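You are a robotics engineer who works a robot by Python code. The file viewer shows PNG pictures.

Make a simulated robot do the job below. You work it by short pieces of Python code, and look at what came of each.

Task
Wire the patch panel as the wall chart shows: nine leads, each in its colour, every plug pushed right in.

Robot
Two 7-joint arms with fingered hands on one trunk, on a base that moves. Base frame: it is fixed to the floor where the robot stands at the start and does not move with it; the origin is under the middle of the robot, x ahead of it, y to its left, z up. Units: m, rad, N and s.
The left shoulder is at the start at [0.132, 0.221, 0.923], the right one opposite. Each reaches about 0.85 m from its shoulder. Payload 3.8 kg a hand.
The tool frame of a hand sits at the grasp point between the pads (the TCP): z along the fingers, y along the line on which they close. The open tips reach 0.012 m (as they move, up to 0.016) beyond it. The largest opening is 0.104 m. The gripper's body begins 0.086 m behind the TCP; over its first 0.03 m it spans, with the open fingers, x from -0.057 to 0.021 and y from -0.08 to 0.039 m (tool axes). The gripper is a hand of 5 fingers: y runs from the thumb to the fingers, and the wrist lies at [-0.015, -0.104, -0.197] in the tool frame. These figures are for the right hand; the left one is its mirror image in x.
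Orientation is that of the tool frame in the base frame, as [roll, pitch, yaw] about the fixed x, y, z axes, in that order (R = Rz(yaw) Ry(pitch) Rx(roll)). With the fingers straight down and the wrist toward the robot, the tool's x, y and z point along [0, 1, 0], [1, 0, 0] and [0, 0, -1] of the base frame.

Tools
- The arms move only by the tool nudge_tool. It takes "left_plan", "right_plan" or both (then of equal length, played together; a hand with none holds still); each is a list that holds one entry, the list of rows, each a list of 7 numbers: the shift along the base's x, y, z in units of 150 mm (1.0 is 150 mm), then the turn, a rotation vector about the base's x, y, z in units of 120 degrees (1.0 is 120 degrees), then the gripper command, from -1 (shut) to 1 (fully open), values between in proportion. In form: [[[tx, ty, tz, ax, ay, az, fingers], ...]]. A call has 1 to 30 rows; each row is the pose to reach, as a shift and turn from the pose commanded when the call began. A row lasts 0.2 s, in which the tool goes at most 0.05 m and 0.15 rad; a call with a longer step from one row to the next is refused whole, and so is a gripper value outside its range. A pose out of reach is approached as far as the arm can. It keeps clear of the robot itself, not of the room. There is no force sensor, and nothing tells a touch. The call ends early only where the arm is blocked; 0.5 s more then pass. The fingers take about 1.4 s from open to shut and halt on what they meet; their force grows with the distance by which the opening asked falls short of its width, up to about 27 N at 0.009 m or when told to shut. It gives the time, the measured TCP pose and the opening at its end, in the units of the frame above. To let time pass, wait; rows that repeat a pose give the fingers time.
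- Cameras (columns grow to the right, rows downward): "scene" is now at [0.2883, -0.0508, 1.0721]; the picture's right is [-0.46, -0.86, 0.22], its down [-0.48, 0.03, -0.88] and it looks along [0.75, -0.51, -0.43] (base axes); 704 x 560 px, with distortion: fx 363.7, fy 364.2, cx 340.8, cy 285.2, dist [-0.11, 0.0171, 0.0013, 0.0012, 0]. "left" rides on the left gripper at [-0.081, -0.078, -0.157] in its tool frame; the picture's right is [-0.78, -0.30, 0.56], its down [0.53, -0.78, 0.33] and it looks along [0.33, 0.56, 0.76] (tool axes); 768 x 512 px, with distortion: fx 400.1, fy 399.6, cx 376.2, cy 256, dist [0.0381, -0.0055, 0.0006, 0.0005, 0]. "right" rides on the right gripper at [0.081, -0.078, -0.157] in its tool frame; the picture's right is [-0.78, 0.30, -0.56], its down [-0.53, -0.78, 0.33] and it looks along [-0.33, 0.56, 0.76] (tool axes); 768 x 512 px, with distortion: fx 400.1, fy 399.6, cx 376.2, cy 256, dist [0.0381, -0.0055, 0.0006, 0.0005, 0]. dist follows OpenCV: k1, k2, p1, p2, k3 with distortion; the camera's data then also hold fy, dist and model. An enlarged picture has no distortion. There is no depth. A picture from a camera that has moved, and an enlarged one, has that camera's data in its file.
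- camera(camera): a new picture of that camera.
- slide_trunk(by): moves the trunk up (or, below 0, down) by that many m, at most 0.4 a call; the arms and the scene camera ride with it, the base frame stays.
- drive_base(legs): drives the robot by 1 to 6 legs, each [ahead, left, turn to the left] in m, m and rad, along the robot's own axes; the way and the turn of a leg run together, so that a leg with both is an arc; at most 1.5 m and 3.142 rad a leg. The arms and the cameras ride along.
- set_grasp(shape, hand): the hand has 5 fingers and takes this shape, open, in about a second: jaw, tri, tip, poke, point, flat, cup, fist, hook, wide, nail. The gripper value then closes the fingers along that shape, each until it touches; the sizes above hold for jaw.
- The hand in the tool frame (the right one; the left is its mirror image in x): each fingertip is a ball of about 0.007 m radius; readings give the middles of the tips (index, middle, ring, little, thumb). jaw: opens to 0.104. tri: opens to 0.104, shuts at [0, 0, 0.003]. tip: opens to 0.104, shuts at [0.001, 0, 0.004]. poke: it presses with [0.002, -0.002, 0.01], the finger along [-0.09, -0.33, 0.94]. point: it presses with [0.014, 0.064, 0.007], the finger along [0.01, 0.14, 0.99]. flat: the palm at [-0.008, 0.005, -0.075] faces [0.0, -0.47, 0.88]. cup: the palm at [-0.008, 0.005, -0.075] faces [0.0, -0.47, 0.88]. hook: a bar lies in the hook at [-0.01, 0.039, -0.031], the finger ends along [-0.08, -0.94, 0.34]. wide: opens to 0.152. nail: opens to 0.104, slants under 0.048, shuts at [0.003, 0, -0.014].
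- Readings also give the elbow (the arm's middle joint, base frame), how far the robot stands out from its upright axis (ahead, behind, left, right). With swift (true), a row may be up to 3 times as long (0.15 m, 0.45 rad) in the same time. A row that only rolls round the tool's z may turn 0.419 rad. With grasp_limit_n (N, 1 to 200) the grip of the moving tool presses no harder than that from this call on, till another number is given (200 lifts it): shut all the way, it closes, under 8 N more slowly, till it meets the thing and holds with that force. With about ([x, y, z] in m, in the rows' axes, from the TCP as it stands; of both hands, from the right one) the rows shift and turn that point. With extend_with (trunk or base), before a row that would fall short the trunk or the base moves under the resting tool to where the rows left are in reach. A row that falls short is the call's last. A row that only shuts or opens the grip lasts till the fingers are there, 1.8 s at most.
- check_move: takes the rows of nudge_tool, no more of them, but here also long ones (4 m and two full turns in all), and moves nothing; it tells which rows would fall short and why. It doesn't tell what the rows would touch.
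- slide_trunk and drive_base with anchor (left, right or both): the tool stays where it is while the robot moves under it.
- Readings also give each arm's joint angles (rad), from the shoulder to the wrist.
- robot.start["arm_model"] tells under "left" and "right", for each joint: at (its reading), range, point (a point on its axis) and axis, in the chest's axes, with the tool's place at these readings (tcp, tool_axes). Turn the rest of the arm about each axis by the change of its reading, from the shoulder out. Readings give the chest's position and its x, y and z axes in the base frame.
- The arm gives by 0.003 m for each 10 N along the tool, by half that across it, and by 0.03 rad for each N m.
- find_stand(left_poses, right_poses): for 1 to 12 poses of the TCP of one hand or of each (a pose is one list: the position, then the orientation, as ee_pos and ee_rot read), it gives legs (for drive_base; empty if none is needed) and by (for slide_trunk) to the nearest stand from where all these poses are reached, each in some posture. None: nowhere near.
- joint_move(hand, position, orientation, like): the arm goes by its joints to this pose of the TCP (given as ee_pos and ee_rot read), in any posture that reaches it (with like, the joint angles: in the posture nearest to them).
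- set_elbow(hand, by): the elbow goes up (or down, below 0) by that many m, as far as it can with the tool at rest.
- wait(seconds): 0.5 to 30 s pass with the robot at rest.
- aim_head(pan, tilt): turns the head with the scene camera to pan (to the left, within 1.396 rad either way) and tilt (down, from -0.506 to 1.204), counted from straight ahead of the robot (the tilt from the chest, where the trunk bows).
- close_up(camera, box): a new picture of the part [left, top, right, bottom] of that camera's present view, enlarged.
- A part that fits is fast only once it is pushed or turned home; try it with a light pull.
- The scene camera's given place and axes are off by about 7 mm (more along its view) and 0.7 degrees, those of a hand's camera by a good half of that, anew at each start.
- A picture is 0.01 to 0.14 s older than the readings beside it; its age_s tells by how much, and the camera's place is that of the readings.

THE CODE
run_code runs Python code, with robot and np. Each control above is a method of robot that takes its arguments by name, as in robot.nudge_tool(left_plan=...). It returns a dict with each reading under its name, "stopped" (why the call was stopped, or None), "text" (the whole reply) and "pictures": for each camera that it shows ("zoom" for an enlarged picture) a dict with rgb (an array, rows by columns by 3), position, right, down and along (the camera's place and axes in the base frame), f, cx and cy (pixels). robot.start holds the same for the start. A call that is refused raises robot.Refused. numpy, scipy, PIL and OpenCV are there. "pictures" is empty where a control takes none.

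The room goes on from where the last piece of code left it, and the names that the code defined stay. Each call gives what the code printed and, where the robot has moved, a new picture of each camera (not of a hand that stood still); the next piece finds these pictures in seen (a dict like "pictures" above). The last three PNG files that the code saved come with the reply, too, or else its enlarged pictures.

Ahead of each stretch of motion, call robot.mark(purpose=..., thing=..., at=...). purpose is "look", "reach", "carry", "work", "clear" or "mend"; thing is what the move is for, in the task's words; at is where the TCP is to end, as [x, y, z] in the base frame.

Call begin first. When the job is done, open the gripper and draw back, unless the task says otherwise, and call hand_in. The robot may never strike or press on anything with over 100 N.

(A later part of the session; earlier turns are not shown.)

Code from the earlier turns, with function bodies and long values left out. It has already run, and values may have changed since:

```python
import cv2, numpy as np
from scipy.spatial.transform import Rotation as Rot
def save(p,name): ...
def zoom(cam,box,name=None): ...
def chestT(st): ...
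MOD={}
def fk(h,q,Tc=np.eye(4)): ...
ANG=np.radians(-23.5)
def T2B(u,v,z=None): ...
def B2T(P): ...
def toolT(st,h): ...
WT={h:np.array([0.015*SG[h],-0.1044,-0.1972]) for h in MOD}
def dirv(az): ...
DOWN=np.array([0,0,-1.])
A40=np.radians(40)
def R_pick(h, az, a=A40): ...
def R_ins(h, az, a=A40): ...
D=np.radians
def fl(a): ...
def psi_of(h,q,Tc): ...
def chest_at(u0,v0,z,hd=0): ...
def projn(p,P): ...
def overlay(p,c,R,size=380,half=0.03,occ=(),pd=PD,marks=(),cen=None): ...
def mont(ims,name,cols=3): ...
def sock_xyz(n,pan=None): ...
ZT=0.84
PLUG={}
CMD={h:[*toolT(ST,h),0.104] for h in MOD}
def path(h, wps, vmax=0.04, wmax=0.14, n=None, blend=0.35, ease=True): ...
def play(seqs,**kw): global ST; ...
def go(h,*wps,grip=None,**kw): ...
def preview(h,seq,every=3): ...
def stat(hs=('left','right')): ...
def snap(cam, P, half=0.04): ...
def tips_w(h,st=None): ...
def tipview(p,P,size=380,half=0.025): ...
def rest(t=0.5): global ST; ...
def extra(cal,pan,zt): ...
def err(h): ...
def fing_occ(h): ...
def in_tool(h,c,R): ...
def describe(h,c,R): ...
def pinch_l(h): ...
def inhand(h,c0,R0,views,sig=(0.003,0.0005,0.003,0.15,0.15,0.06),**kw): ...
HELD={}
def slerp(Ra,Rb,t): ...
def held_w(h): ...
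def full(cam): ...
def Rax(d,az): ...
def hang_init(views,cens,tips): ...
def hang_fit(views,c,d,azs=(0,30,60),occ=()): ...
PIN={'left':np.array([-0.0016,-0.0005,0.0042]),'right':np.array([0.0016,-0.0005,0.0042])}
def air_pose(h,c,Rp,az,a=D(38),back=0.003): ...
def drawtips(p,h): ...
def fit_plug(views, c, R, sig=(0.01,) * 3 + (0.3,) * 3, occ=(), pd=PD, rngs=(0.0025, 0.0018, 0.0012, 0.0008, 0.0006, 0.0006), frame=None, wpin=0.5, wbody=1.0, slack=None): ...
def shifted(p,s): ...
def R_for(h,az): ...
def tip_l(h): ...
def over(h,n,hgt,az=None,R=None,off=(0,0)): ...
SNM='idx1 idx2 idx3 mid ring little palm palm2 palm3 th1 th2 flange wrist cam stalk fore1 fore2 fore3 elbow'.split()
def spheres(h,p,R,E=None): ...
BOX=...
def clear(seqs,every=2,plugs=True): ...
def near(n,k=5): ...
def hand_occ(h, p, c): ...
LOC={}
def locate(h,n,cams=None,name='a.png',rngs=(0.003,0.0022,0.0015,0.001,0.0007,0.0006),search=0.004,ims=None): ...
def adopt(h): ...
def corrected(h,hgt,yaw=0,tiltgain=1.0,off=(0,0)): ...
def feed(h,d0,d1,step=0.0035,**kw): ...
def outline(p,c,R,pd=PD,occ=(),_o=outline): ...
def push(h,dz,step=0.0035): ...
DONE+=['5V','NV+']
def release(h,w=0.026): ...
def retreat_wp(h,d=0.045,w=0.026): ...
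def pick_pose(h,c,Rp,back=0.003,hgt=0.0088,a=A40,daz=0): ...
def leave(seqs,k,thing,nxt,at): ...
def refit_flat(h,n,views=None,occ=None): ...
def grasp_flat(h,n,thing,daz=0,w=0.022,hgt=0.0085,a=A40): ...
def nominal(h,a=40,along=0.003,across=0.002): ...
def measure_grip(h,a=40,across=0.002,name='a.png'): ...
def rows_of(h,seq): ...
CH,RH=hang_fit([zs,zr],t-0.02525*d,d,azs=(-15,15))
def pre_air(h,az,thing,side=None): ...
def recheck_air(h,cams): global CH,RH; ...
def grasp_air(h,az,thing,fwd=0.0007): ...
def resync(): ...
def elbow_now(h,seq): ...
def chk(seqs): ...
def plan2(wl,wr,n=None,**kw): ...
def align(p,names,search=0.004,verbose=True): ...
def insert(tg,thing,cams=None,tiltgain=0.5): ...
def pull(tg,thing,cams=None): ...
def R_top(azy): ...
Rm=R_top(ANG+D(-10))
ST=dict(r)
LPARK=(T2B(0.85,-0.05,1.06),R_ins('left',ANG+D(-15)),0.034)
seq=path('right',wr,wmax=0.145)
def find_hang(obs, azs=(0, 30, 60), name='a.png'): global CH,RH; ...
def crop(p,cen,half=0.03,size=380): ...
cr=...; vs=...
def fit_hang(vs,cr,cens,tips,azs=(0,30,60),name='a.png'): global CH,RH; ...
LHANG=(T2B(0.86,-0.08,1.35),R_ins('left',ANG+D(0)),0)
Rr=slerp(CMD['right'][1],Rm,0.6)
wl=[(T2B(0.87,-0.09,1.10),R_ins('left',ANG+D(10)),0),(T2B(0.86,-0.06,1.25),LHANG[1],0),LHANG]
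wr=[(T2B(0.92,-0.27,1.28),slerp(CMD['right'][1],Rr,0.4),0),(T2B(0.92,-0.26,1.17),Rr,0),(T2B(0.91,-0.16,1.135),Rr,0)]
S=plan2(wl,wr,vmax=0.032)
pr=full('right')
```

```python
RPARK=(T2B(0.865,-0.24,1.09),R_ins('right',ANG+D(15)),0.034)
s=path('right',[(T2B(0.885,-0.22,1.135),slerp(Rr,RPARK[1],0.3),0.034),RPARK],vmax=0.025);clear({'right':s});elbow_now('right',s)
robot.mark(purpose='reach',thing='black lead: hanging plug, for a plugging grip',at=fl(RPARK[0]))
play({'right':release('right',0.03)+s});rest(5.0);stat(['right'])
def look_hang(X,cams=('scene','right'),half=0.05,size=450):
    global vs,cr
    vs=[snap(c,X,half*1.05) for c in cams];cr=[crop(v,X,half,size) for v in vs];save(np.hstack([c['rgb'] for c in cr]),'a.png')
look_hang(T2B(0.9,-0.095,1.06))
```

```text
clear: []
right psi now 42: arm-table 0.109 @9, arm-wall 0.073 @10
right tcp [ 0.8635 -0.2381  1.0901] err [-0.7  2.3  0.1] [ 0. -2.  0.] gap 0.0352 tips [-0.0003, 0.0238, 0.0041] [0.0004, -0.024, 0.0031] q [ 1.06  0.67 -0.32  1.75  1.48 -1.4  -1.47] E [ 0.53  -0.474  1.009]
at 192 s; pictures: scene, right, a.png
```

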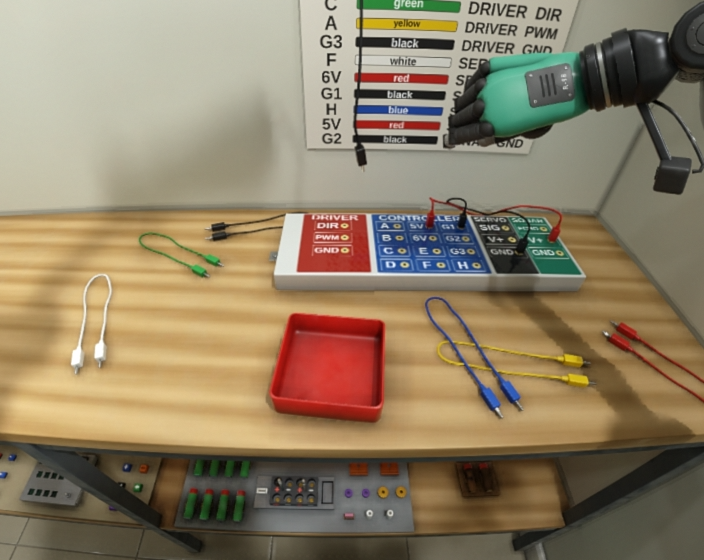

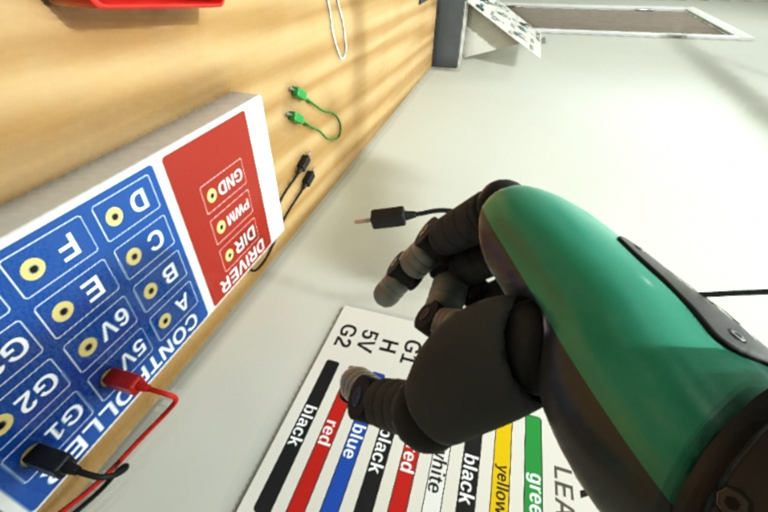

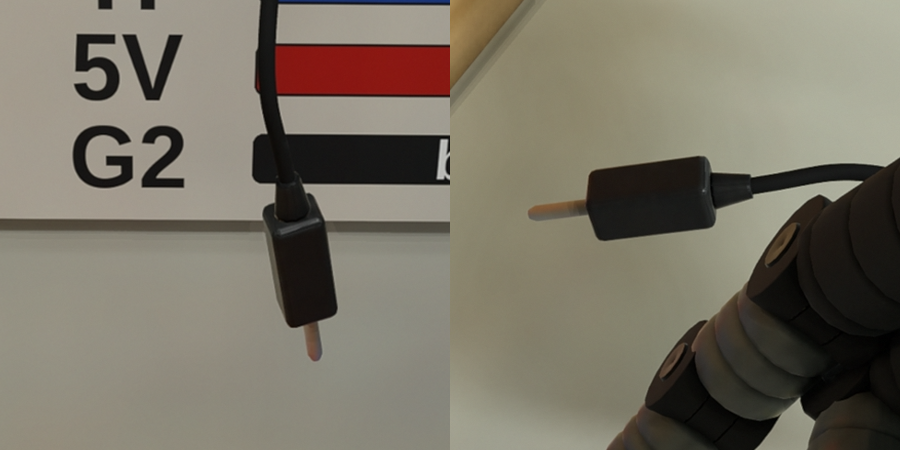

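```python
fit_hang(vs,cr,[(300,261),(201,198)],[(315,354),(85,213)],name='b.png')
az=(np.degrees(np.arctan2(RH[1,0],RH[0,0])-ANG)+35)%90-35;print(az)
pre_air('right',az,'black lead: hanging plug',side=-0.04);recheck_air('right',['right'])
```

```text
tri [ 0.8833 -0.111   1.0591] [0.3 0.3 0.2 0.2]
hang [ 0.884  -0.1106  1.0589] axis [ 0.2282 -0.1874 -0.9554] face az [(2, 1.6), (12, 1.85), (-4, 1.71)] [0.92, 0.93]
11.768561228676326
clear: []
right tcp [ 0.8452 -0.1157  1.058 ] err [-1.4  1.5  1.2] [ 5.  3. -3.] gap 0.0347 tips [-0.0005, 0.0234, 0.0038] [0.0004, -0.024, 0.0031] q [ 1.02  0.54 -0.62  2.04  0.9  -1.22 -1.23] E [ 0.54  -0.434  0.982]
moved [ 0.3  1.9 -0.4] axis [ 0.2371 -0.1655 -0.9573] face 13 [0.96]
at 194 s; pictures: scene, right, b.png, a.png
```

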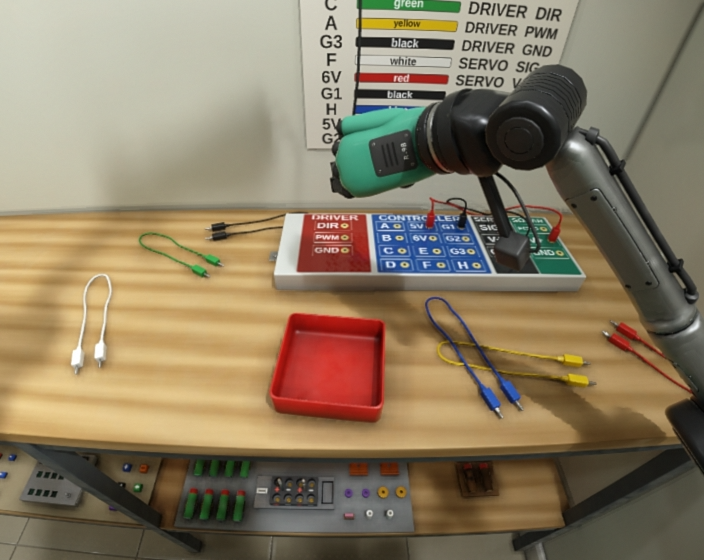

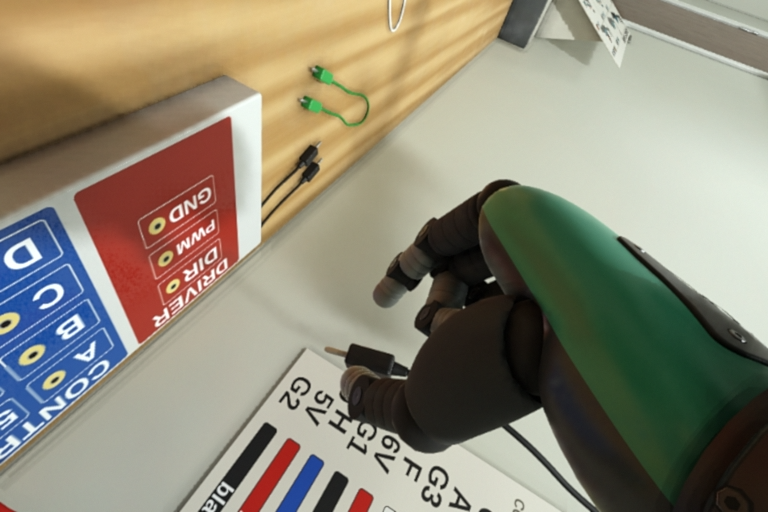

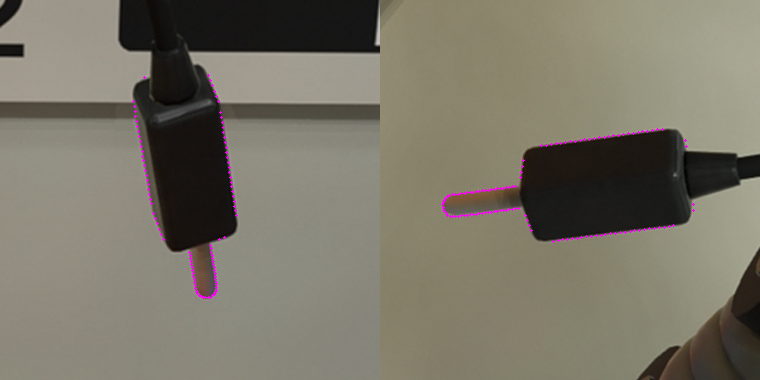

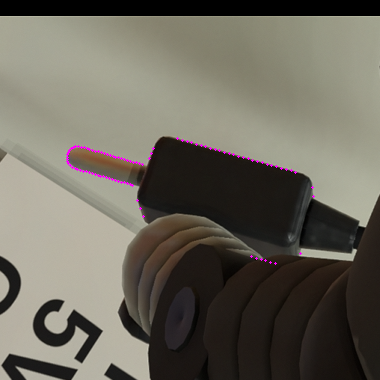

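```python
def grasp_air(h,az,thing,fwd=0.0):
    P,R,f=air_pose(h,CH,RH,ANG+D(az));v=CH-full(h)['position'];v/=np.linalg.norm(v);e=err(h);Pc=P-(e-0.7*v*(e@v))+fwd*f
    robot.mark(purpose='reach',thing=thing,at=fl(P))
    s=path(h,[(Pc,R,0.028)],vmax=0.012)
    play({h:s+[(Pc,R,0.028),(Pc,R,0.0)]},grasp_limit_n=18);rest();stat([h])
    c0,R0_=nominal(h,38,across=0.0);z=snap(h,c0,0.028)
    c,R,occ=inhand(h,c0,R0_,[z],sig=(0.003,0.0005,0.003,0.12,0.04,0.05),rngs=(0.004,0.003,0.002,0.0012,0.0008,0.0006));mont([overlay(z,c,R,450,0.027,occ=occ)],'a.png')
grasp_air('right',12,'black lead: hanging plug')
wl=[over('left','G2',0.22,-3,off=(0.0,0.11))+(0.03,),over('left','G2',0.10,-5,off=(0.025,0.045)),over('left','G2',0.04,-5,off=(0.0,0.01))+(0.02,),over('left','G2',0.007,-5)+(0.02,)]
wr=[over('right','NGND',0.14,0,off=(0.08,0.12)),over('right','NGND',0.10,-5,off=(0.085,0.03))+(0.03,),over('right','NGND',0.075,-6,off=(0.0,0.01))+(0.03,),over('right','NGND',0.007,-6)+(0.025,)]
S=plan2(wl,wr,n=22)
```

```text
right tcp [ 0.8807 -0.1088  1.0615] err [-1.2  0.7 -0.5] [ 0. -1. -7.] gap 0.0063 tips [0.0011, 0.0091, 0.0041] [0.0003, -0.0123, 0.0026] q [ 1.07  0.48 -0.63  1.9   0.93 -1.17 -1.32] E [ 0.553 -0.423  0.99 ]
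in tool c [ 2.8 -0.9  4.5] a 38.3 side -4.0 roll 0.1 tip [23.9 -2.8 21.2]
 inl [0.99] pinch [ 0.7 -1.6  3.4] along 2.3 across -0.4
clear: [('r:side', 0.02, 21, 'wrist')]
left psi now 56: arm-table 0.117 @21, arm-wall 0.475 @21
right psi now 45: arm-table 0.075 @0, arm-wall 0.033 @17
rows 22 span [0.28, 0.25, 0.23, 0.21, 0.21, 0.21, 0.19, 0.18, 0.17, 0.17, 0.16] ok True
at 198 s; pictures: scene, right, a.png
```

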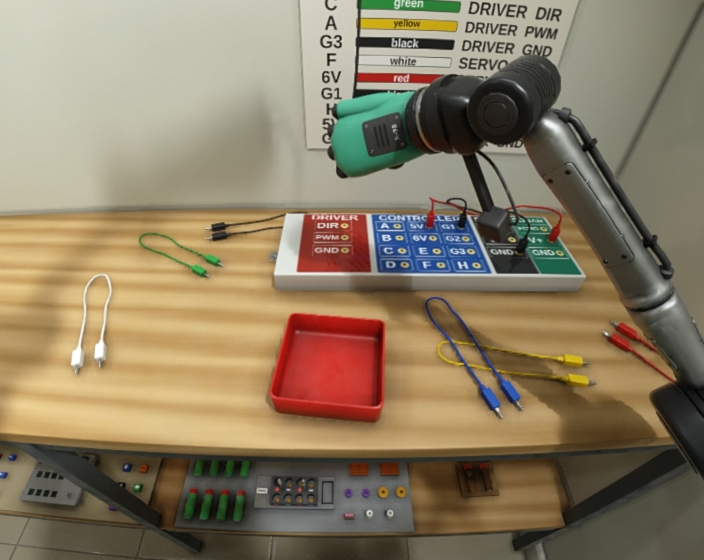

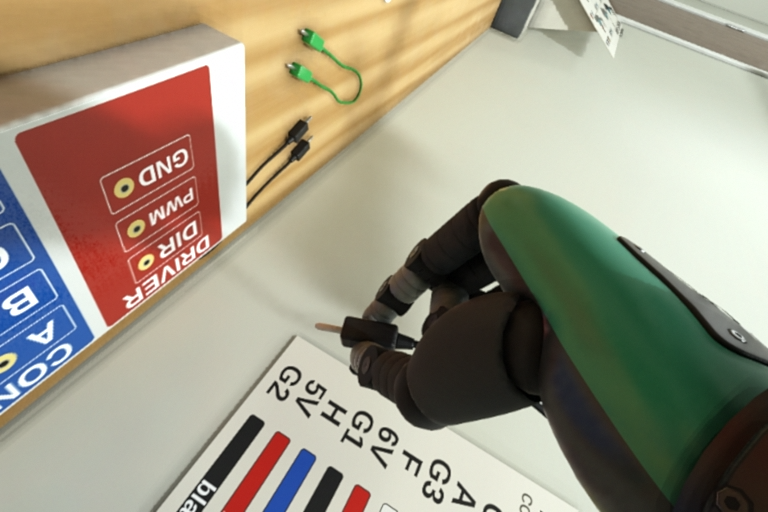

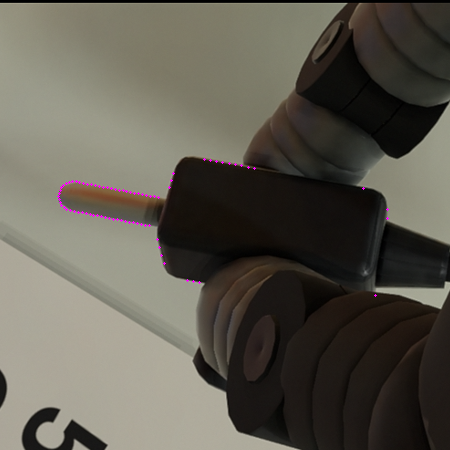

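```python
def refresh(h):
    c0,R0_=held_w(h);z=snap(h,c0,0.028);p,Rt=toolT(ST,h)
    # turn only about the pinch axis
    best_=None
    for da in (-8,-4,0,4,8):
        Q=Rot.from_rotvec(Rt[:,1]*D(da)).as_matrix();pc=p+Rt@pinch_l(h)
        c,R,inl=fit_plug([z],pc+Q@(c0-pc),Q@R0_,(0.0012,0.0005,0.0012,0.02,0.06,0.03),occ=fing_occ(h)+[(tips_w(h)[0],)*2+(0.0062,)],frame=Rt,rngs=(0.002,0.0012,0.0008,0.0006))
        if best_ is None or inl[0]-0.003*abs(da)>best_[0]: best_=(inl[0]-0.003*abs(da),c,R)
    _,c,R=best_;describe(h,c,R);print(best_[0]);HELD[h]=in_tool(h,c,R)
refresh('left')
wl=[over('left','G2',0.22,-3,off=(0.0,0.11))+(0.03,),over('left','G2',0.10,-5,off=(0.025,0.045)),over('left','G2',0.04,-5,off=(0.0,0.01))+(0.02,),over('left','G2',0.006,-5)+(0.02,)]
S=plan2(wl,wr,n=22)
if plan2.ok:
    robot.mark(purpose='carry',thing='black lead to G2 and SONAR GND',at=fl(S['left'][-1][0]))
    play(S);rest();stat()
    locate('left','G2',name='a.png');locate('right','NGND',name='b.png')
```

```text
in tool c [-6.4 -0.2  4.2] a 38.2 side -3.5 roll -1.7 tip [-27.6  -1.9  20.8]
0.78
clear: [('r:side', 0.02, 21, 'wrist')]
left psi now 56: arm-table 0.114 @21, arm-wall 0.477 @21
right psi now 45: arm-table 0.075 @0, arm-wall 0.033 @17
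rows 22 span [0.28, 0.25, 0.22, 0.21, 0.21, 0.2, 0.19, 0.18, 0.17, 0.17, 0.16] ok True
left tcp [ 0.9413 -0.3025  0.9262] err [-0.9  0.7  0.7] [-2.  5. -2.] gap 0.0083 tips [-0.0008, 0.0099, 0.0039] [-0.0004, -0.0094, 0.0022] q [ 1.53 -0.09 -1.5   0.92  1.09 -0.44 -0.77] E [0.609 0.082 1.075]
right tcp [ 0.905  -0.4593  0.9221] err [ 0.4  0.8 -1.8] [-2. -2. -6.] gap 0.0063 tips [0.0011, 0.0091, 0.0041] [0.0009, -0.0121, 0.0031] q [ 0.56  0.84 -0.02  1.48  1.57 -1.07 -1.88] E [ 0.432 -0.518  0.96 ]
  left [('G2', [-2.0, -0.4], 0.76)]
  right [('G2', [0.1, -1.4], 0.76)]
  scene [('G2', [0.5, 0.0], 0.83), ('G3', [0.5, 0.1], 0.81), ('6V', [1.5, 0.2], 0.15), ('H', [0.5, 0.1], 0.86), ('SV+', [0.6, 0.0], 0.68)]
left G2 tip-socket mm [0.74 0.76 5.34] tilt deg [-1.5  0.1] inl [0.82, 0.96, 0.64] moved [ 2.5  0.5 -1.3] slack [[0.6, -0.1], [0.1, -0.4], [0.2, -0.3]]
in tool c [-5.9 -1.   6.9] a 36.9 side -3.6 roll -1.1 tip [-27.4  -2.7  23.1]
  right [('NGND', [-0.1, -1.0], 0.59), ('ECHO', [-0.0, -0.5], 0.45)]
  left [('NGND', [-2.1, -0.3], 0.49)]
  scene [('NGND', [0.6, -0.0], 0.75), ('ECHO', [0.6, -0.0], 0.86), ('SV+', [0.6, -0.1], 0.69)]
right NGND tip-socket mm [-1.02  1.32  6.23] tilt deg [-2.   0.4] inl [0.89, 0.92, 0.78] moved [-0.2  0.2  1. ] slack [[-0.1, 0.0], [-0.2, -0.4], [-0.1, -0.1]]
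in tool c [ 2.1 -0.6  3.7] a 36.1 side -3.7 roll -0.6 tip [23.8 -2.4 19.6]
at 203 s; pictures: scene, right, left, a.png, b.png
```

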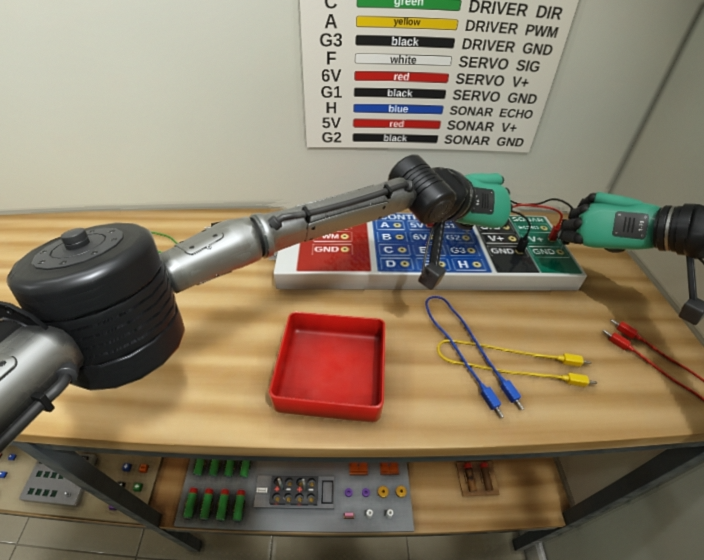

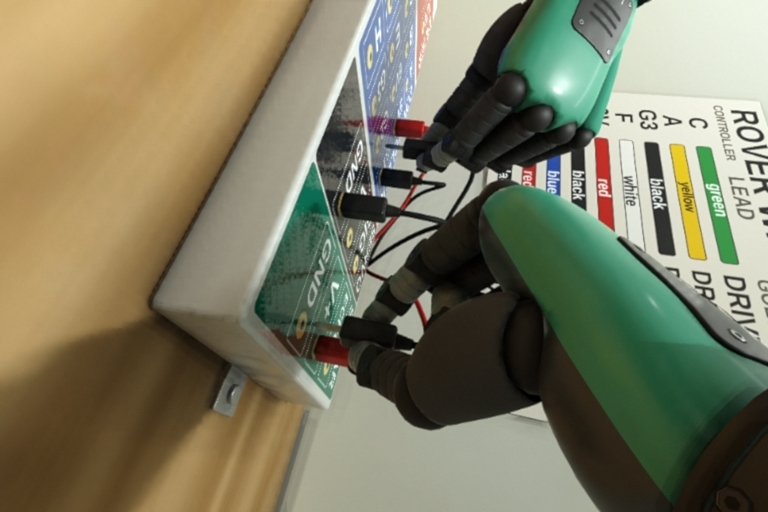

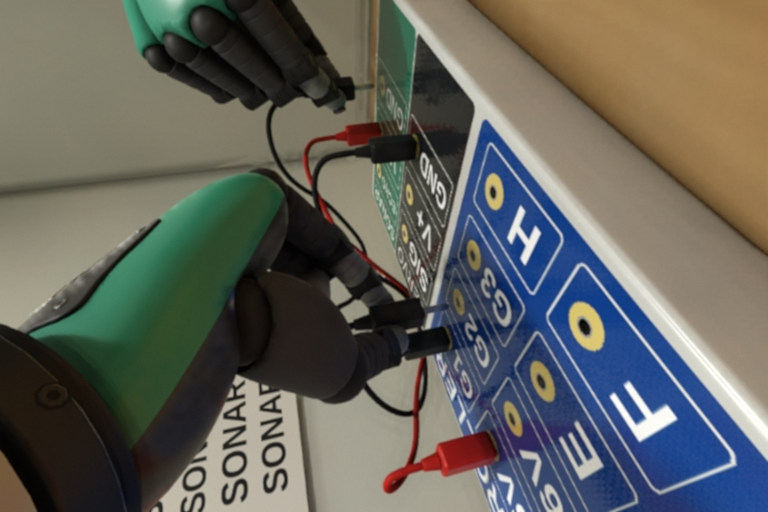

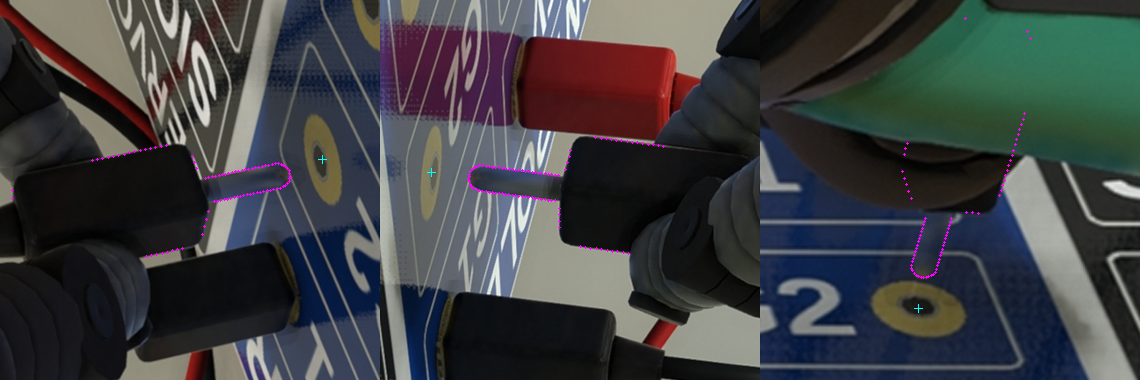

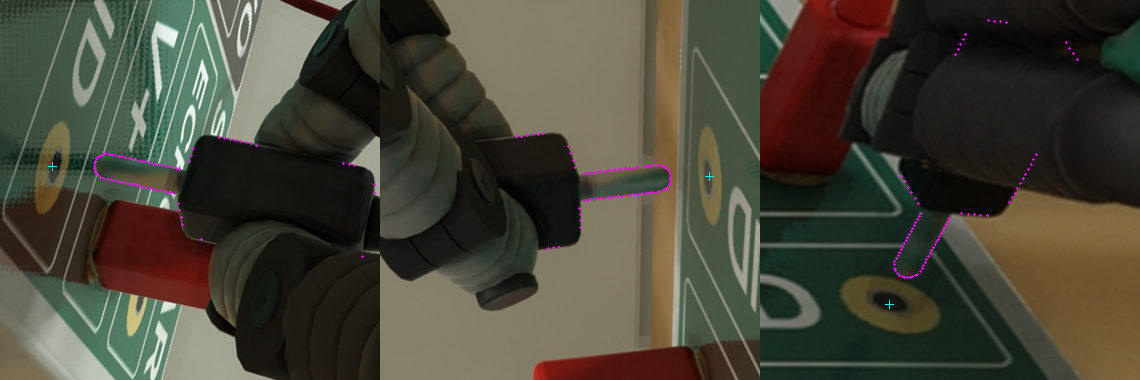

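```python
def feed(h,d0,d1,step=0.0035,**kw):
    a=corrected(h,d0,**kw);n=max(1,int(np.ceil((d0-d1)/step)));pre=[]
    cur=(LOC[h][1]+0.027*LOC[h][2][:,2]-sock_xyz(LOC[h][0]))[2]
    if cur>d0+0.002: pre=[corrected(h,(cur+d0)/2,**kw)]
    return pre+[a]+[(a[0]+DOWN*(d0-d1)*k/n,a[1],a[2]) for k in range(1,n+1)]
import io,contextlib
def quiet(f,*a,**k):
    b=io.StringIO()
    with contextlib.redirect_stdout(b): r=f(*a,**k)
    print('\n'.join(l for l in b.getvalue().split('\n') if l and not l.startswith('  ') and not l.startswith('in tool')));return r
TG={'left':'G2','right':'NGND'}
if quiet(insert,TG,'black lead: push plugs into G2 and SONAR GND'):
    import shutil;shutil.copy('a.png','b.png');pull(TG,'black lead: light pull on both plugs')
```

```text
left G2 tip-socket mm [ 0.12  0.08 -3.58] tilt deg [0.6 0.2] inl [0.91, 1.0, 0.42] moved [-2.2  0.3  1.6] slack [[-0.2, 0.3], [0.3, 0.1], [-0.0, 0.2]]
right NGND tip-socket mm [-0.02  0.03 -3.01] tilt deg [ 0.6 -0.1] inl [0.98, 1.0, 0.65] moved [ 2.1 -0.8 -0.6] slack [[-0.6, -0.3], [-0.2, -0.5], [-0.1, -0.3]]
left tcp [ 0.939  -0.3039  0.9031] err [-2.2  0.6  9.9] [-11.  -1.  -5.] gap 0.0082 tips [-0.0008, 0.0099, 0.0039] [0.0029, -0.0098, 0.0027] q [ 1.48 -0.11 -1.51  0.89  1.02 -0.39 -0.75] E [0.608 0.084 1.062]
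right tcp [ 0.9016 -0.4603  0.8992] err [-3.   2.6  8.5] [ -0. -13.  -6.] gap 0.006 tips [0.0011, 0.0091, 0.0041] [-0.0027, -0.011, 0.0014] q [ 0.51  0.8   0.    1.46  1.58 -1.03 -1.97] E [ 0.425 -0.511  0.951]
left G2 tip-socket mm [  2.1   -1.21 -17.21] tilt deg [ 3.8 -1.6] inl [0.77, 0.63, 0.42] moved [ 3.2 -0.1 -1.1] slack [[0.4, -0.2], [0.0, -0.4], [0.1, -0.2]]
right NGND tip-socket mm [  0.3    0.06 -14.03] tilt deg [ 3.  -1.7] inl [0.76, 0.94, 0.22] moved [0.2 1.4 3.2] slack [[0.8, -0.4], [0.1, 1.6], [0.5, 0.6]]
HOME
left tcp [ 0.9422 -0.3024  0.9064] err [ 1.4  0.7 -1.3] [ 4.  5. -1.] gap 0.0075 tips [-0.0008, 0.0099, 0.0039] [-0.0027, -0.0108, 0.0028] q [ 1.51 -0.1  -1.53  0.91  1.04 -0.4  -0.73] E [0.607 0.083 1.07 ]
right tcp [ 0.9046 -0.4609  0.9053] err [-0.5  0.8  0.1] [ 2.  5. -5.] gap 0.0059 tips [0.0012, 0.0085, 0.0044] [0.0027, -0.0122, 0.0025] q [ 0.53  0.81 -0.    1.47  1.57 -1.05 -1.94] E [ 0.426 -0.514  0.956]
at 209 s; pictures: scene, right, left, b.png, a.png
```

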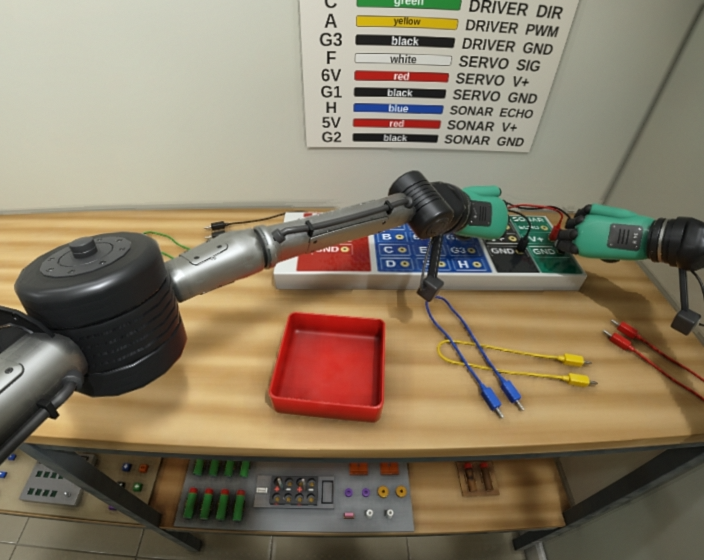

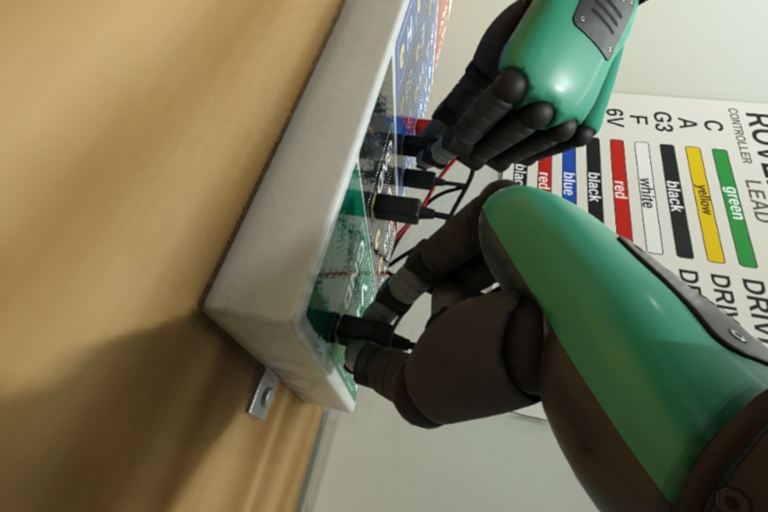

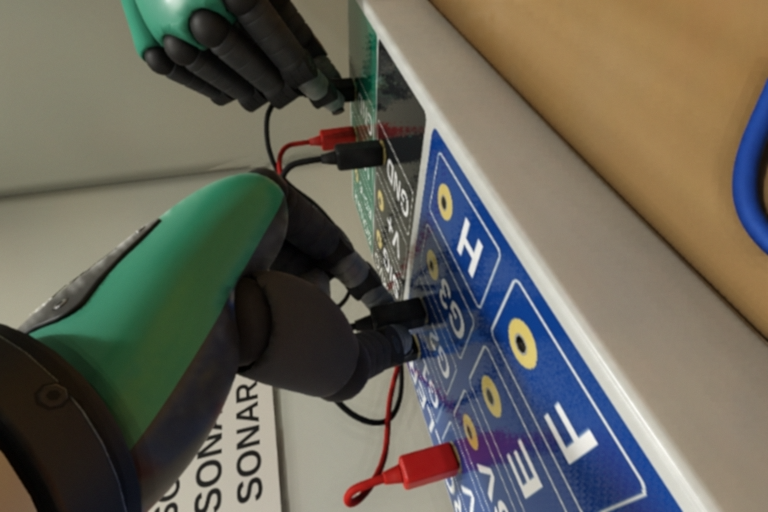

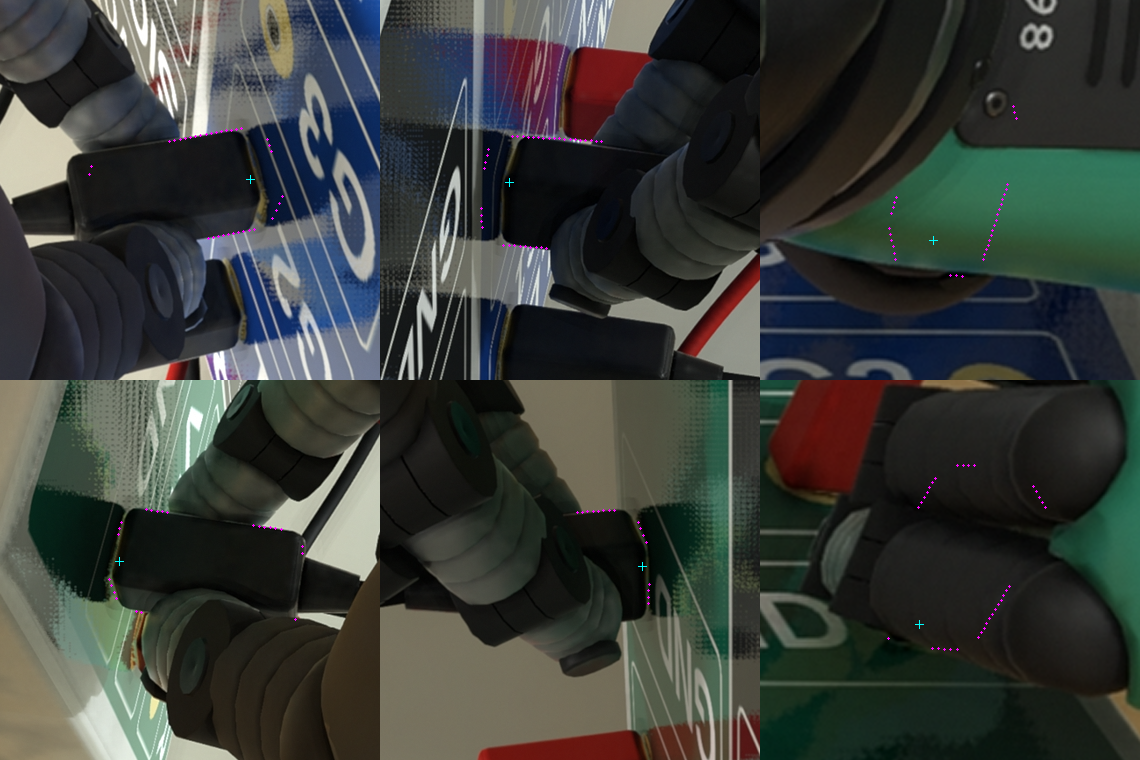

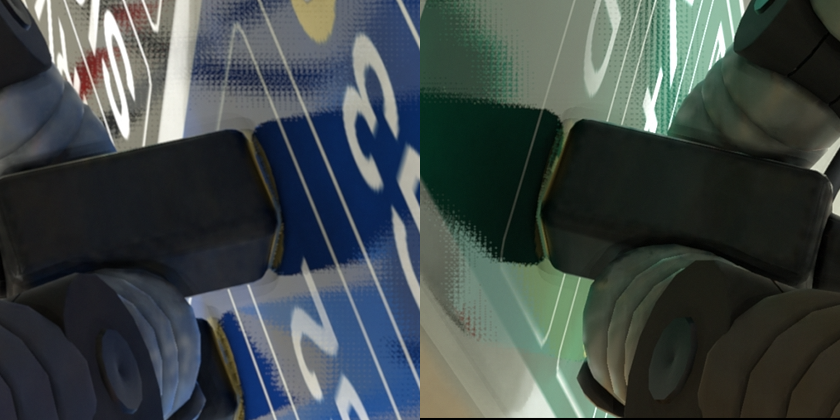

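```python
def pick_pose(h,c,Rp,back=0.003,hgt=0.0085,a=A40,daz=0):
    az=np.arctan2(Rp[1,2],Rp[0,2]);R=R_pick(h,az+D(daz),a);g=c-back*dirv(az);g[2]=ZT+hgt;return g-R@PIN[h],R
for n in ('r2a','r2b'):
    Pg,Rg=pick_pose('right',*PLUG[n]);Ra=CMD['right'][1]
    wr=[retreat_wp('right',0.02,0.024),(T2B(0.90,-0.38,1.02),slerp(Ra,Rm,0.4),0.026),(T2B(0.90,-0.33,1.03),Rm,0.026),(T2B(0.84,-0.40,0.97),slerp(Rm,Rg,0.95),0.026),(Pg-0.03*Rg[:,2]+[0,0,0.005],Rg,0.026,0.025)]
    wl=[retreat_wp('left'),(T2B(0.88,-0.17,1.03),slerp(CMD['left'][1],LPARK[1],0.6),0.03),LPARK]
    S={'left':path('left',wl,vmax=0.035),'right':path('right',wr,wmax=0.145)};clear(S,1);elbow_now('right',S['right'])
preview('right',S['right'],2);print(chk(S))
```

```text
clear: [('l:panel', 0.029, 0, 'th1'), ('l:p:G2', 0.016, 0, 'idx1'), ('r:panel', 0.027, 0, 'th1'), ('r:side', -0.021, 19, 'elbow'), ('r:p:SGND', 0.03, 0, 'idx1'), ('r:p:NGND', 0.015, 0, 'idx1'), ('h:', 0.052, 2, 'idx2/idx2')]
right psi now 44: arm-table 0.095 @17, arm-wall 0.038 @2
clear: [('l:panel', 0.029, 0, 'th1'), ('l:p:G2', 0.016, 0, 'idx1'), ('r:panel', 0.027, 0, 'th1'), ('r:side', -0.021, 19, 'elbow'), ('r:p:SGND', 0.03, 0, 'idx1'), ('r:p:NGND', 0.015, 0, 'idx1'), ('h:', 0.052, 2, 'idx2/idx2')]
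right psi now 44: arm-table 0.094 @16, arm-wall 0.038 @2
0 [ 0.9   -0.461  0.913] ('psi48 d0.50 m0.99', array([ 0.5,  0.9, -0. ,  1.5,  1.6, -1. , -1.9]), array([ 0.42, -0.52,  0.97]))
2 [ 0.892 -0.444  0.948] ('psi56 d0.46 m0.86', array([ 0.5,  1. , -0.1,  1.6,  1.6, -0.9, -1.6]), array([ 0.41, -0.55,  0.99]))
4 [ 0.896 -0.412  0.984] ('psi64 d0.44 m0.74', array([ 0.7,  1.1, -0.4,  1.8,  1.3, -0.8, -0.9]), array([ 0.42, -0.56,  1.03]))
6 [ 0.9   -0.381  1.017] ('psi72 d0.43 m0.69', array([ 1.2,  1.2, -0.8,  1.8,  1.1, -0.9, -0.3]), array([ 0.45, -0.56,  1.08]))
8 [ 0.9   -0.366  1.023] ('psi72 d0.43 m0.71', array([ 1.3,  1.1, -0.9,  1.8,  1. , -1. ,  0.1]), array([ 0.48, -0.55,  1.09]))
10 [ 0.9   -0.353  1.025] ('psi72 d0.44 m0.76', array([ 1.4,  1. , -1. ,  1.8,  1. , -1.2,  0.4]), array([ 0.5 , -0.54,  1.09]))
12 [ 0.9   -0.34   1.028] ('psi72 d0.46 m0.62', array([ 1.5,  0.9, -1.1,  1.7,  1. , -1.4,  0.6]), array([ 0.53, -0.52,  1.11]))
14 [ 0.895 -0.336  1.025] ('psi80 d0.47 m0.63', array([ 1.7,  0.9, -1.3,  1.6,  1.1, -1.4,  0.9]), array([ 0.52, -0.52,  1.14]))
16 [ 0.877 -0.357  1.007] ('psi72 d0.43 m0.64', array([ 1.4,  1.1, -1. ,  1.8,  0.9, -1.4,  1.2]), array([ 0.49, -0.54,  1.09]))
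18 [ 0.858 -0.379  0.988] ('psi80 d0.39 m0.53', array([ 1.3,  1.3, -1. ,  2. ,  0.9, -1.2,  1.5]), array([ 0.44, -0.57,  1.1 ]))
20 [ 0.839 -0.402  0.969] ('psi72 d0.36 m0.41', array([ 0.6,  1.2, -0.3,  2.1,  0.7, -1.2,  1.7]), array([ 0.39, -0.58,  1.05]))
22 [ 0.813 -0.437  0.948] ('psi64 d0.35 m0.36', array([ 0.1,  1.1,  0.1,  2.1,  0.7, -1.1,  1.6]), array([ 0.35, -0.57,  1.  ]))
24 [ 0.787 -0.473  0.926] ('psi48 d0.34 m0.35', array([-0. ,  0.8,  0.4,  2.2,  0.6, -1.2,  1.3]), array([ 0.32, -0.52,  0.94]))
26 [ 0.761 -0.509  0.904] ('psi48 d0.35 m0.36', array([-0.2,  0.7,  0.5,  2.2,  0.7, -1.1,  1.2]), array([ 0.28, -0.51,  0.93]))
28 [ 0.741 -0.536  0.888] ('psi40 d0.36 m0.39', array([-0.2,  0.6,  0.6,  2.1,  0.7, -1.1,  1. ]), array([ 0.27, -0.48,  0.9 ]))
True
at 209 s; pictures: scene
```

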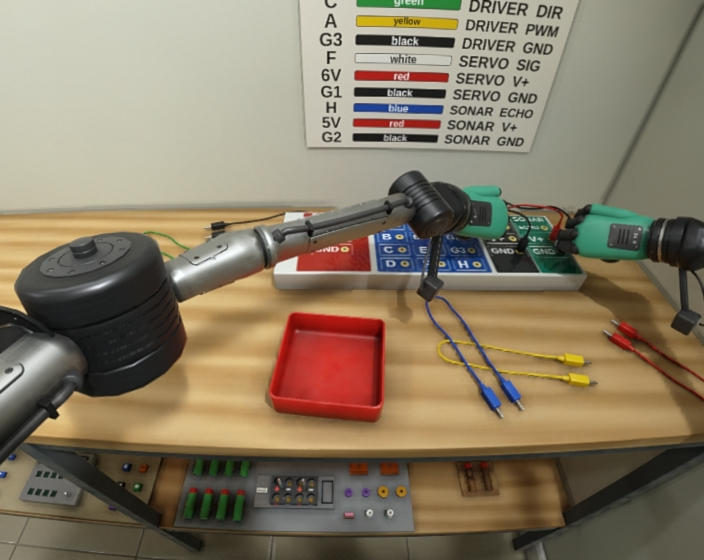

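```python
def sim(h,q,seq,Tc,k=0.0,pw=3,wt=None,sub=2):
    q=np.array(q,float);rng=MOD[h]['rng'];mid=rng.mean(1);half=(rng[:,1]-rng[:,0])/2;out=[];p0,R0_,_,_=fk(h,q,Tc);W=np.ones(7) if wt is None else wt
    for p1,R1,*_ in seq:
        for s in range(1,sub+1):
            pt=p0+(p1-p0)*s/sub;Rt=slerp(R0_,R1,s/sub)
            for it in range(2):
                p,R,pts,ax=fk(h,q,Tc);J=np.r_[np.cross(ax,p-pts).T,ax.T];e=np.r_[pt-p,Rot.from_matrix(Rt@R.T).as_rotvec()]
                Jp=(J*W).T@np.linalg.inv((J*W)@J.T+1e-6*np.eye(6));dq=Jp@e
                if it==0:
                    n=(q-mid)/half;dq+=(np.eye(7)-Jp@J)@(-k/sub*np.sign(n)*np.abs(n)**pw*(half if pw==1 else 1))
                q=np.clip(q+dq,rng[:,0],rng[:,1])
        p0,R0_=p1,R1;out.append(q.copy())
    return out
def mkpath(h,q0,wps,Tc,n):
    keep=CMD[h];p,R,_,_=fk(h,q0,Tc);CMD[h]=[p,R,0];s=path(h,wps,n=n);CMD[h]=keep;return s
def P_(h,q,Tc): p,R,_,_=fk(h,q,Tc);return (p,R,0)
TcA=chest_at(0.2755,-0.082,1.159);TcB=chestT(ST);cases=[]
def case(h,q0,q1,Tc,n,mids=()): cases.append((h,q0,q1,Tc,mkpath(h,q0,list(mids)+[P_(h,q1,Tc)],Tc,n)))
cases.append(('right',[0.91,0.43,-0.14,1.23,-0.26,-1.87,1.61],[2.05,0.2,-0.44,0.82,1.13,-1.69,-1.26],TcB,seq))
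case('left',[0.18,0.41,-0.42,2.19,-0.31,-1.46,1.83],[0.86,0.82,-0.34,2.28,0.55,-1.33,0.61],TcA,13)
case('left',[0.86,0.82,-0.34,2.28,0.55,-1.33,0.61],[1.89,0.23,-0.72,1.28,1.22,-1.48,-0.91],TcA,13)
case('right',[0.831,0.71,-0.307,2.105,1.154,-1.306,-1.065],[1.23,0.3,-0.53,1.24,1.61,-1.56,-2.03],TcA,9)
case('right',[1.37,0.16,-0.56,0.92,1.61,-1.6,-2.22],[0.78,0.71,-0.09,1.12,1.62,-1.19,-2.08],TcA,18)
case('left',[1.89,0.23,-0.72,1.28,1.22,-1.48,-0.91],[1.42,-0.07,-1.34,0.86,0.94,-0.57,-0.87],TcA,18)
case('right',[0.78,0.72,0.,1.46,1.6,-1.44,-1.98],[0.92,0.44,-0.13,1.32,-0.27,-1.96,1.56],TcB,29,[(T2B(0.92,-0.42,1.03),Rm,0)])
case('right',[2.05,0.2,-0.44,0.82,1.13,-1.69,-1.26],[1.46,0.27,-0.64,1.53,0.6,-1.65,0.1],TcB,15)
case('right',[1.46,0.27,-0.64,1.53,0.6,-1.65,0.1],[1.06,0.67,-0.32,1.75,1.48,-1.4,-1.47],TcB,11)
case('right',[1.07,0.48,-0.63,1.9,0.93,-1.17,-1.32],[0.56,0.84,-0.02,1.48,1.57,-1.07,-1.88],TcB,22)
case('left',[1.45,-0.09,-1.17,1.09,0.81,-0.72,-0.88],[1.38,0.75,-0.96,1.85,1.47,-0.96,-1.16],TcB,9)
print('start',[round(np.degrees(psi_of(h,np.array(q0),Tc))) for h,q0,q1,Tc,s in cases]);print('true ',[round(np.degrees(psi_of(h,np.array(q1),Tc))) for h,q0,q1,Tc,s in cases])
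for pw,k in [(1,0),(1,0.01),(1,0.03),(3,0.03),(3,0.1),(3,0.3)]:
    print(pw,k,[round(np.degrees(psi_of(h,sim(h,q0,s,Tc,k,pw)[-1],Tc))) for h,q0,q1,Tc,s in cases])
```

```text
start [24, 25, 50, 43, 33, 52, 32, 27, 43, 44, 61]
true  [27, 50, 52, 35, 36, 70, 23, 43, 39, 45, 66]
1 0 [16, 51, 52, 34, 37, 56, 26, 41, 40, 48, 63]
1 0.01 [16, 49, 52, 35, 33, 53, 26, 40, 41, 50, 62]
1 0.03 [15, 46, 51, 35, 29, 49, 26, 39, 41, 52, 59]
3 0.03 [19, 51, 54, 35, 38, 57, 28, 44, 42, 50, 63]
3 0.1 [25, 50, 56, 37, 39, 60, 34, 51, 45, 52, 63]
3 0.3 [37, 49, 61, 41, 39, 63, 51, 64, 52, 55, 64]
at 209 s; pictures: none, as the robot has not moved
```

```python
def clear(seqs,every=1,plugs=True):
    Tc=chestT(ST);n=max(len(s) for s in seqs.values());worst={};Q={h:sim(h,ST[h+'_joint angles'],s,Tc,0.04) for h,s in seqs.items()};clear.Q=Q
    for i in range(n):
        SP={}
        for h in MOD:
            if h in seqs:
                k=min(i,len(seqs[h])-1);p,R,g=seqs[h][k][:3];q=Q[h][k];pp,_,pts,_=fk(h,q,Tc);E=B2T(pts[3]);mm=np.minimum(q-MOD[h]['rng'][:,0],MOD[h]['rng'][:,1]-q)
                for kk,v,x in(('margin',mm.min(),int(mm.argmin())+1),('reach',0.62-np.linalg.norm(p+R@WT[h]-pts[1]),'')):
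                    if v<worst.get((h,kk),(9,))[0]:worst[h,kk]=(v,i,x)
            else: p,R,g=CMD[h];E=B2T(np.array(ST[h+'_elbow']))
            C,r=SP[h]=spheres(h,p,R,E)
            if h not in seqs: continue
            bx=dict(BOX)
            if plugs:
                for s in DONE: X=B2T(sock_xyz(s));bx['p:'+s]=(X-[0.008,0.008,0],X+[0.008,0.008,0.036])
            for k,(lo,hi) in bx.items():
                d=np.linalg.norm(np.maximum(np.maximum(np.array(lo)-C,C-np.array(hi)),0),axis=1)-r;j=d.argmin()
                if d[j]<worst.get((h,k),(9,))[0]:worst[h,k]=(d[j],i,SNM[j])
        (A,ra),(B,rb)=SP['left'],SP['right'];d=np.linalg.norm(A[:,None]-B[None],axis=2)-ra[:,None]-rb[None];j=np.unravel_index(d.argmin(),d.shape)
        if d[j]<worst.get(('hands',''),(9,))[0]:worst['hands','']=(d[j],i,SNM[j[0]]+'/'+SNM[j[1]])
    print('clear:',[(k[0][0]+':'+k[1],round(float(v[0]),3),v[1],v[2]) for k,v in worst.items() if v[0]<{'margin':0.2,'':0.05,'reach':0.025,'side':0.04}.get(k[1],0.025)])
    return min(v[0] for k,v in worst.items() if k[1] not in('margin',))>0.002
def elbow_now(h,seq): pass
def trace(h,every=3):
    Tc=chestT(ST)
    print(h,[(round(np.degrees(psi_of(h,q,Tc))),np.round(B2T(fk(h,q,Tc)[2][3]),2).tolist()) for q in clear.Q[h][::-1][::every][::-1]],np.round(clear.Q[h][-1],2))
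Pg,Rg=pick_pose('right',*PLUG['r2a'])
wr=[retreat_wp('right',0.02,0.024),(T2B(0.89,-0.41,1.01),slerp(Ra,Rm,0.4),0.026),(T2B(0.87,-0.40,1.01),Rm,0.026),(T2B(0.79,-0.45,0.95),slerp(Rm,Rg,0.9),0.026),(Pg-0.035*Rg[:,2],Rg,0.026,0.025)]
S={'left':path('left',wl,vmax=0.035),'right':path('right',wr,wmax=0.145)};print(clear(S));trace('right');print(chk(S))
```

```text
clear: [('l:p:G2', 0.016, 0, 'idx1'), ('r:side', 0.02, 0, 'wrist'), ('r:p:NGND', 0.015, 0, 'idx1')]
True
right [(45, [0.42, -0.52, 0.96]), (48, [0.43, -0.53, 0.98]), (45, [0.46, -0.52, 0.99]), (42, [0.49, -0.5, 0.99]), (39, [0.52, -0.48, 1.0]), (37, [0.46, -0.5, 0.96]), (31, [0.39, -0.48, 0.91]), (29, [0.32, -0.45, 0.88]), (30, [0.27, -0.43, 0.87])] [-0.15  0.39  0.67  2.23  0.67 -1.23  0.87]
True
at 209 s; pictures: scene
```

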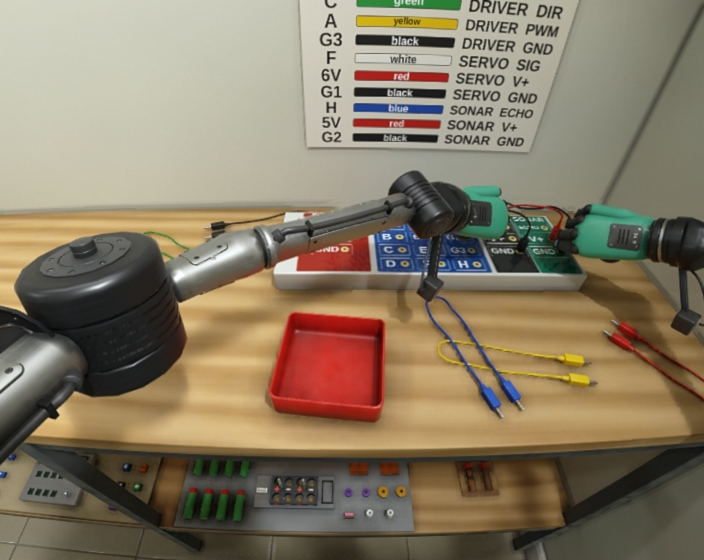

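```python
LPARK=(T2B(0.855,-0.05,1.09),R_ins('left',ANG+D(-15)),0.034)
wl=[retreat_wp('left'),(T2B(0.88,-0.17,1.04),slerp(CMD['left'][1],LPARK[1],0.6),0.03),LPARK];S['left']=path('left',wl,vmax=0.035)
leave(S,4,'black lead','second red lead, first plug',Pg);rest();stat()
mont(refit_flat('right','r2a'),'a.png');save(zoom('scene',[390,160,610,300]),'b.png')
```

```text
left tcp [ 0.8531 -0.0489  1.0896] err [-1.2  1.8 -0.4] [-1.  4.  4.] gap 0.0323 tips [0.0005, 0.0245, 0.004] [-0.0003, -0.0254, 0.0036] q [ 1.69  0.81 -1.25  1.8   1.67 -0.83 -1.16] E [0.544 0.335 1.136]
right tcp [ 0.7168 -0.5119  0.8868] err [-1.   1.8  0.5] [-1. -3. -1.] gap 0.0246 tips [0.0002, 0.0193, 0.0036] [0.0, -0.0204, 0.0037] q [-0.1   0.32  0.69  2.24  0.65 -1.27  0.8 ] E [ 0.278 -0.41   0.862]
r2a [ 0.7407 -0.4968  0.8551] moved [ 1.1 -1.8  0. ] az 40.0 [0.96]
at 217 s; pictures: scene, right, left, a.png, b.png
```

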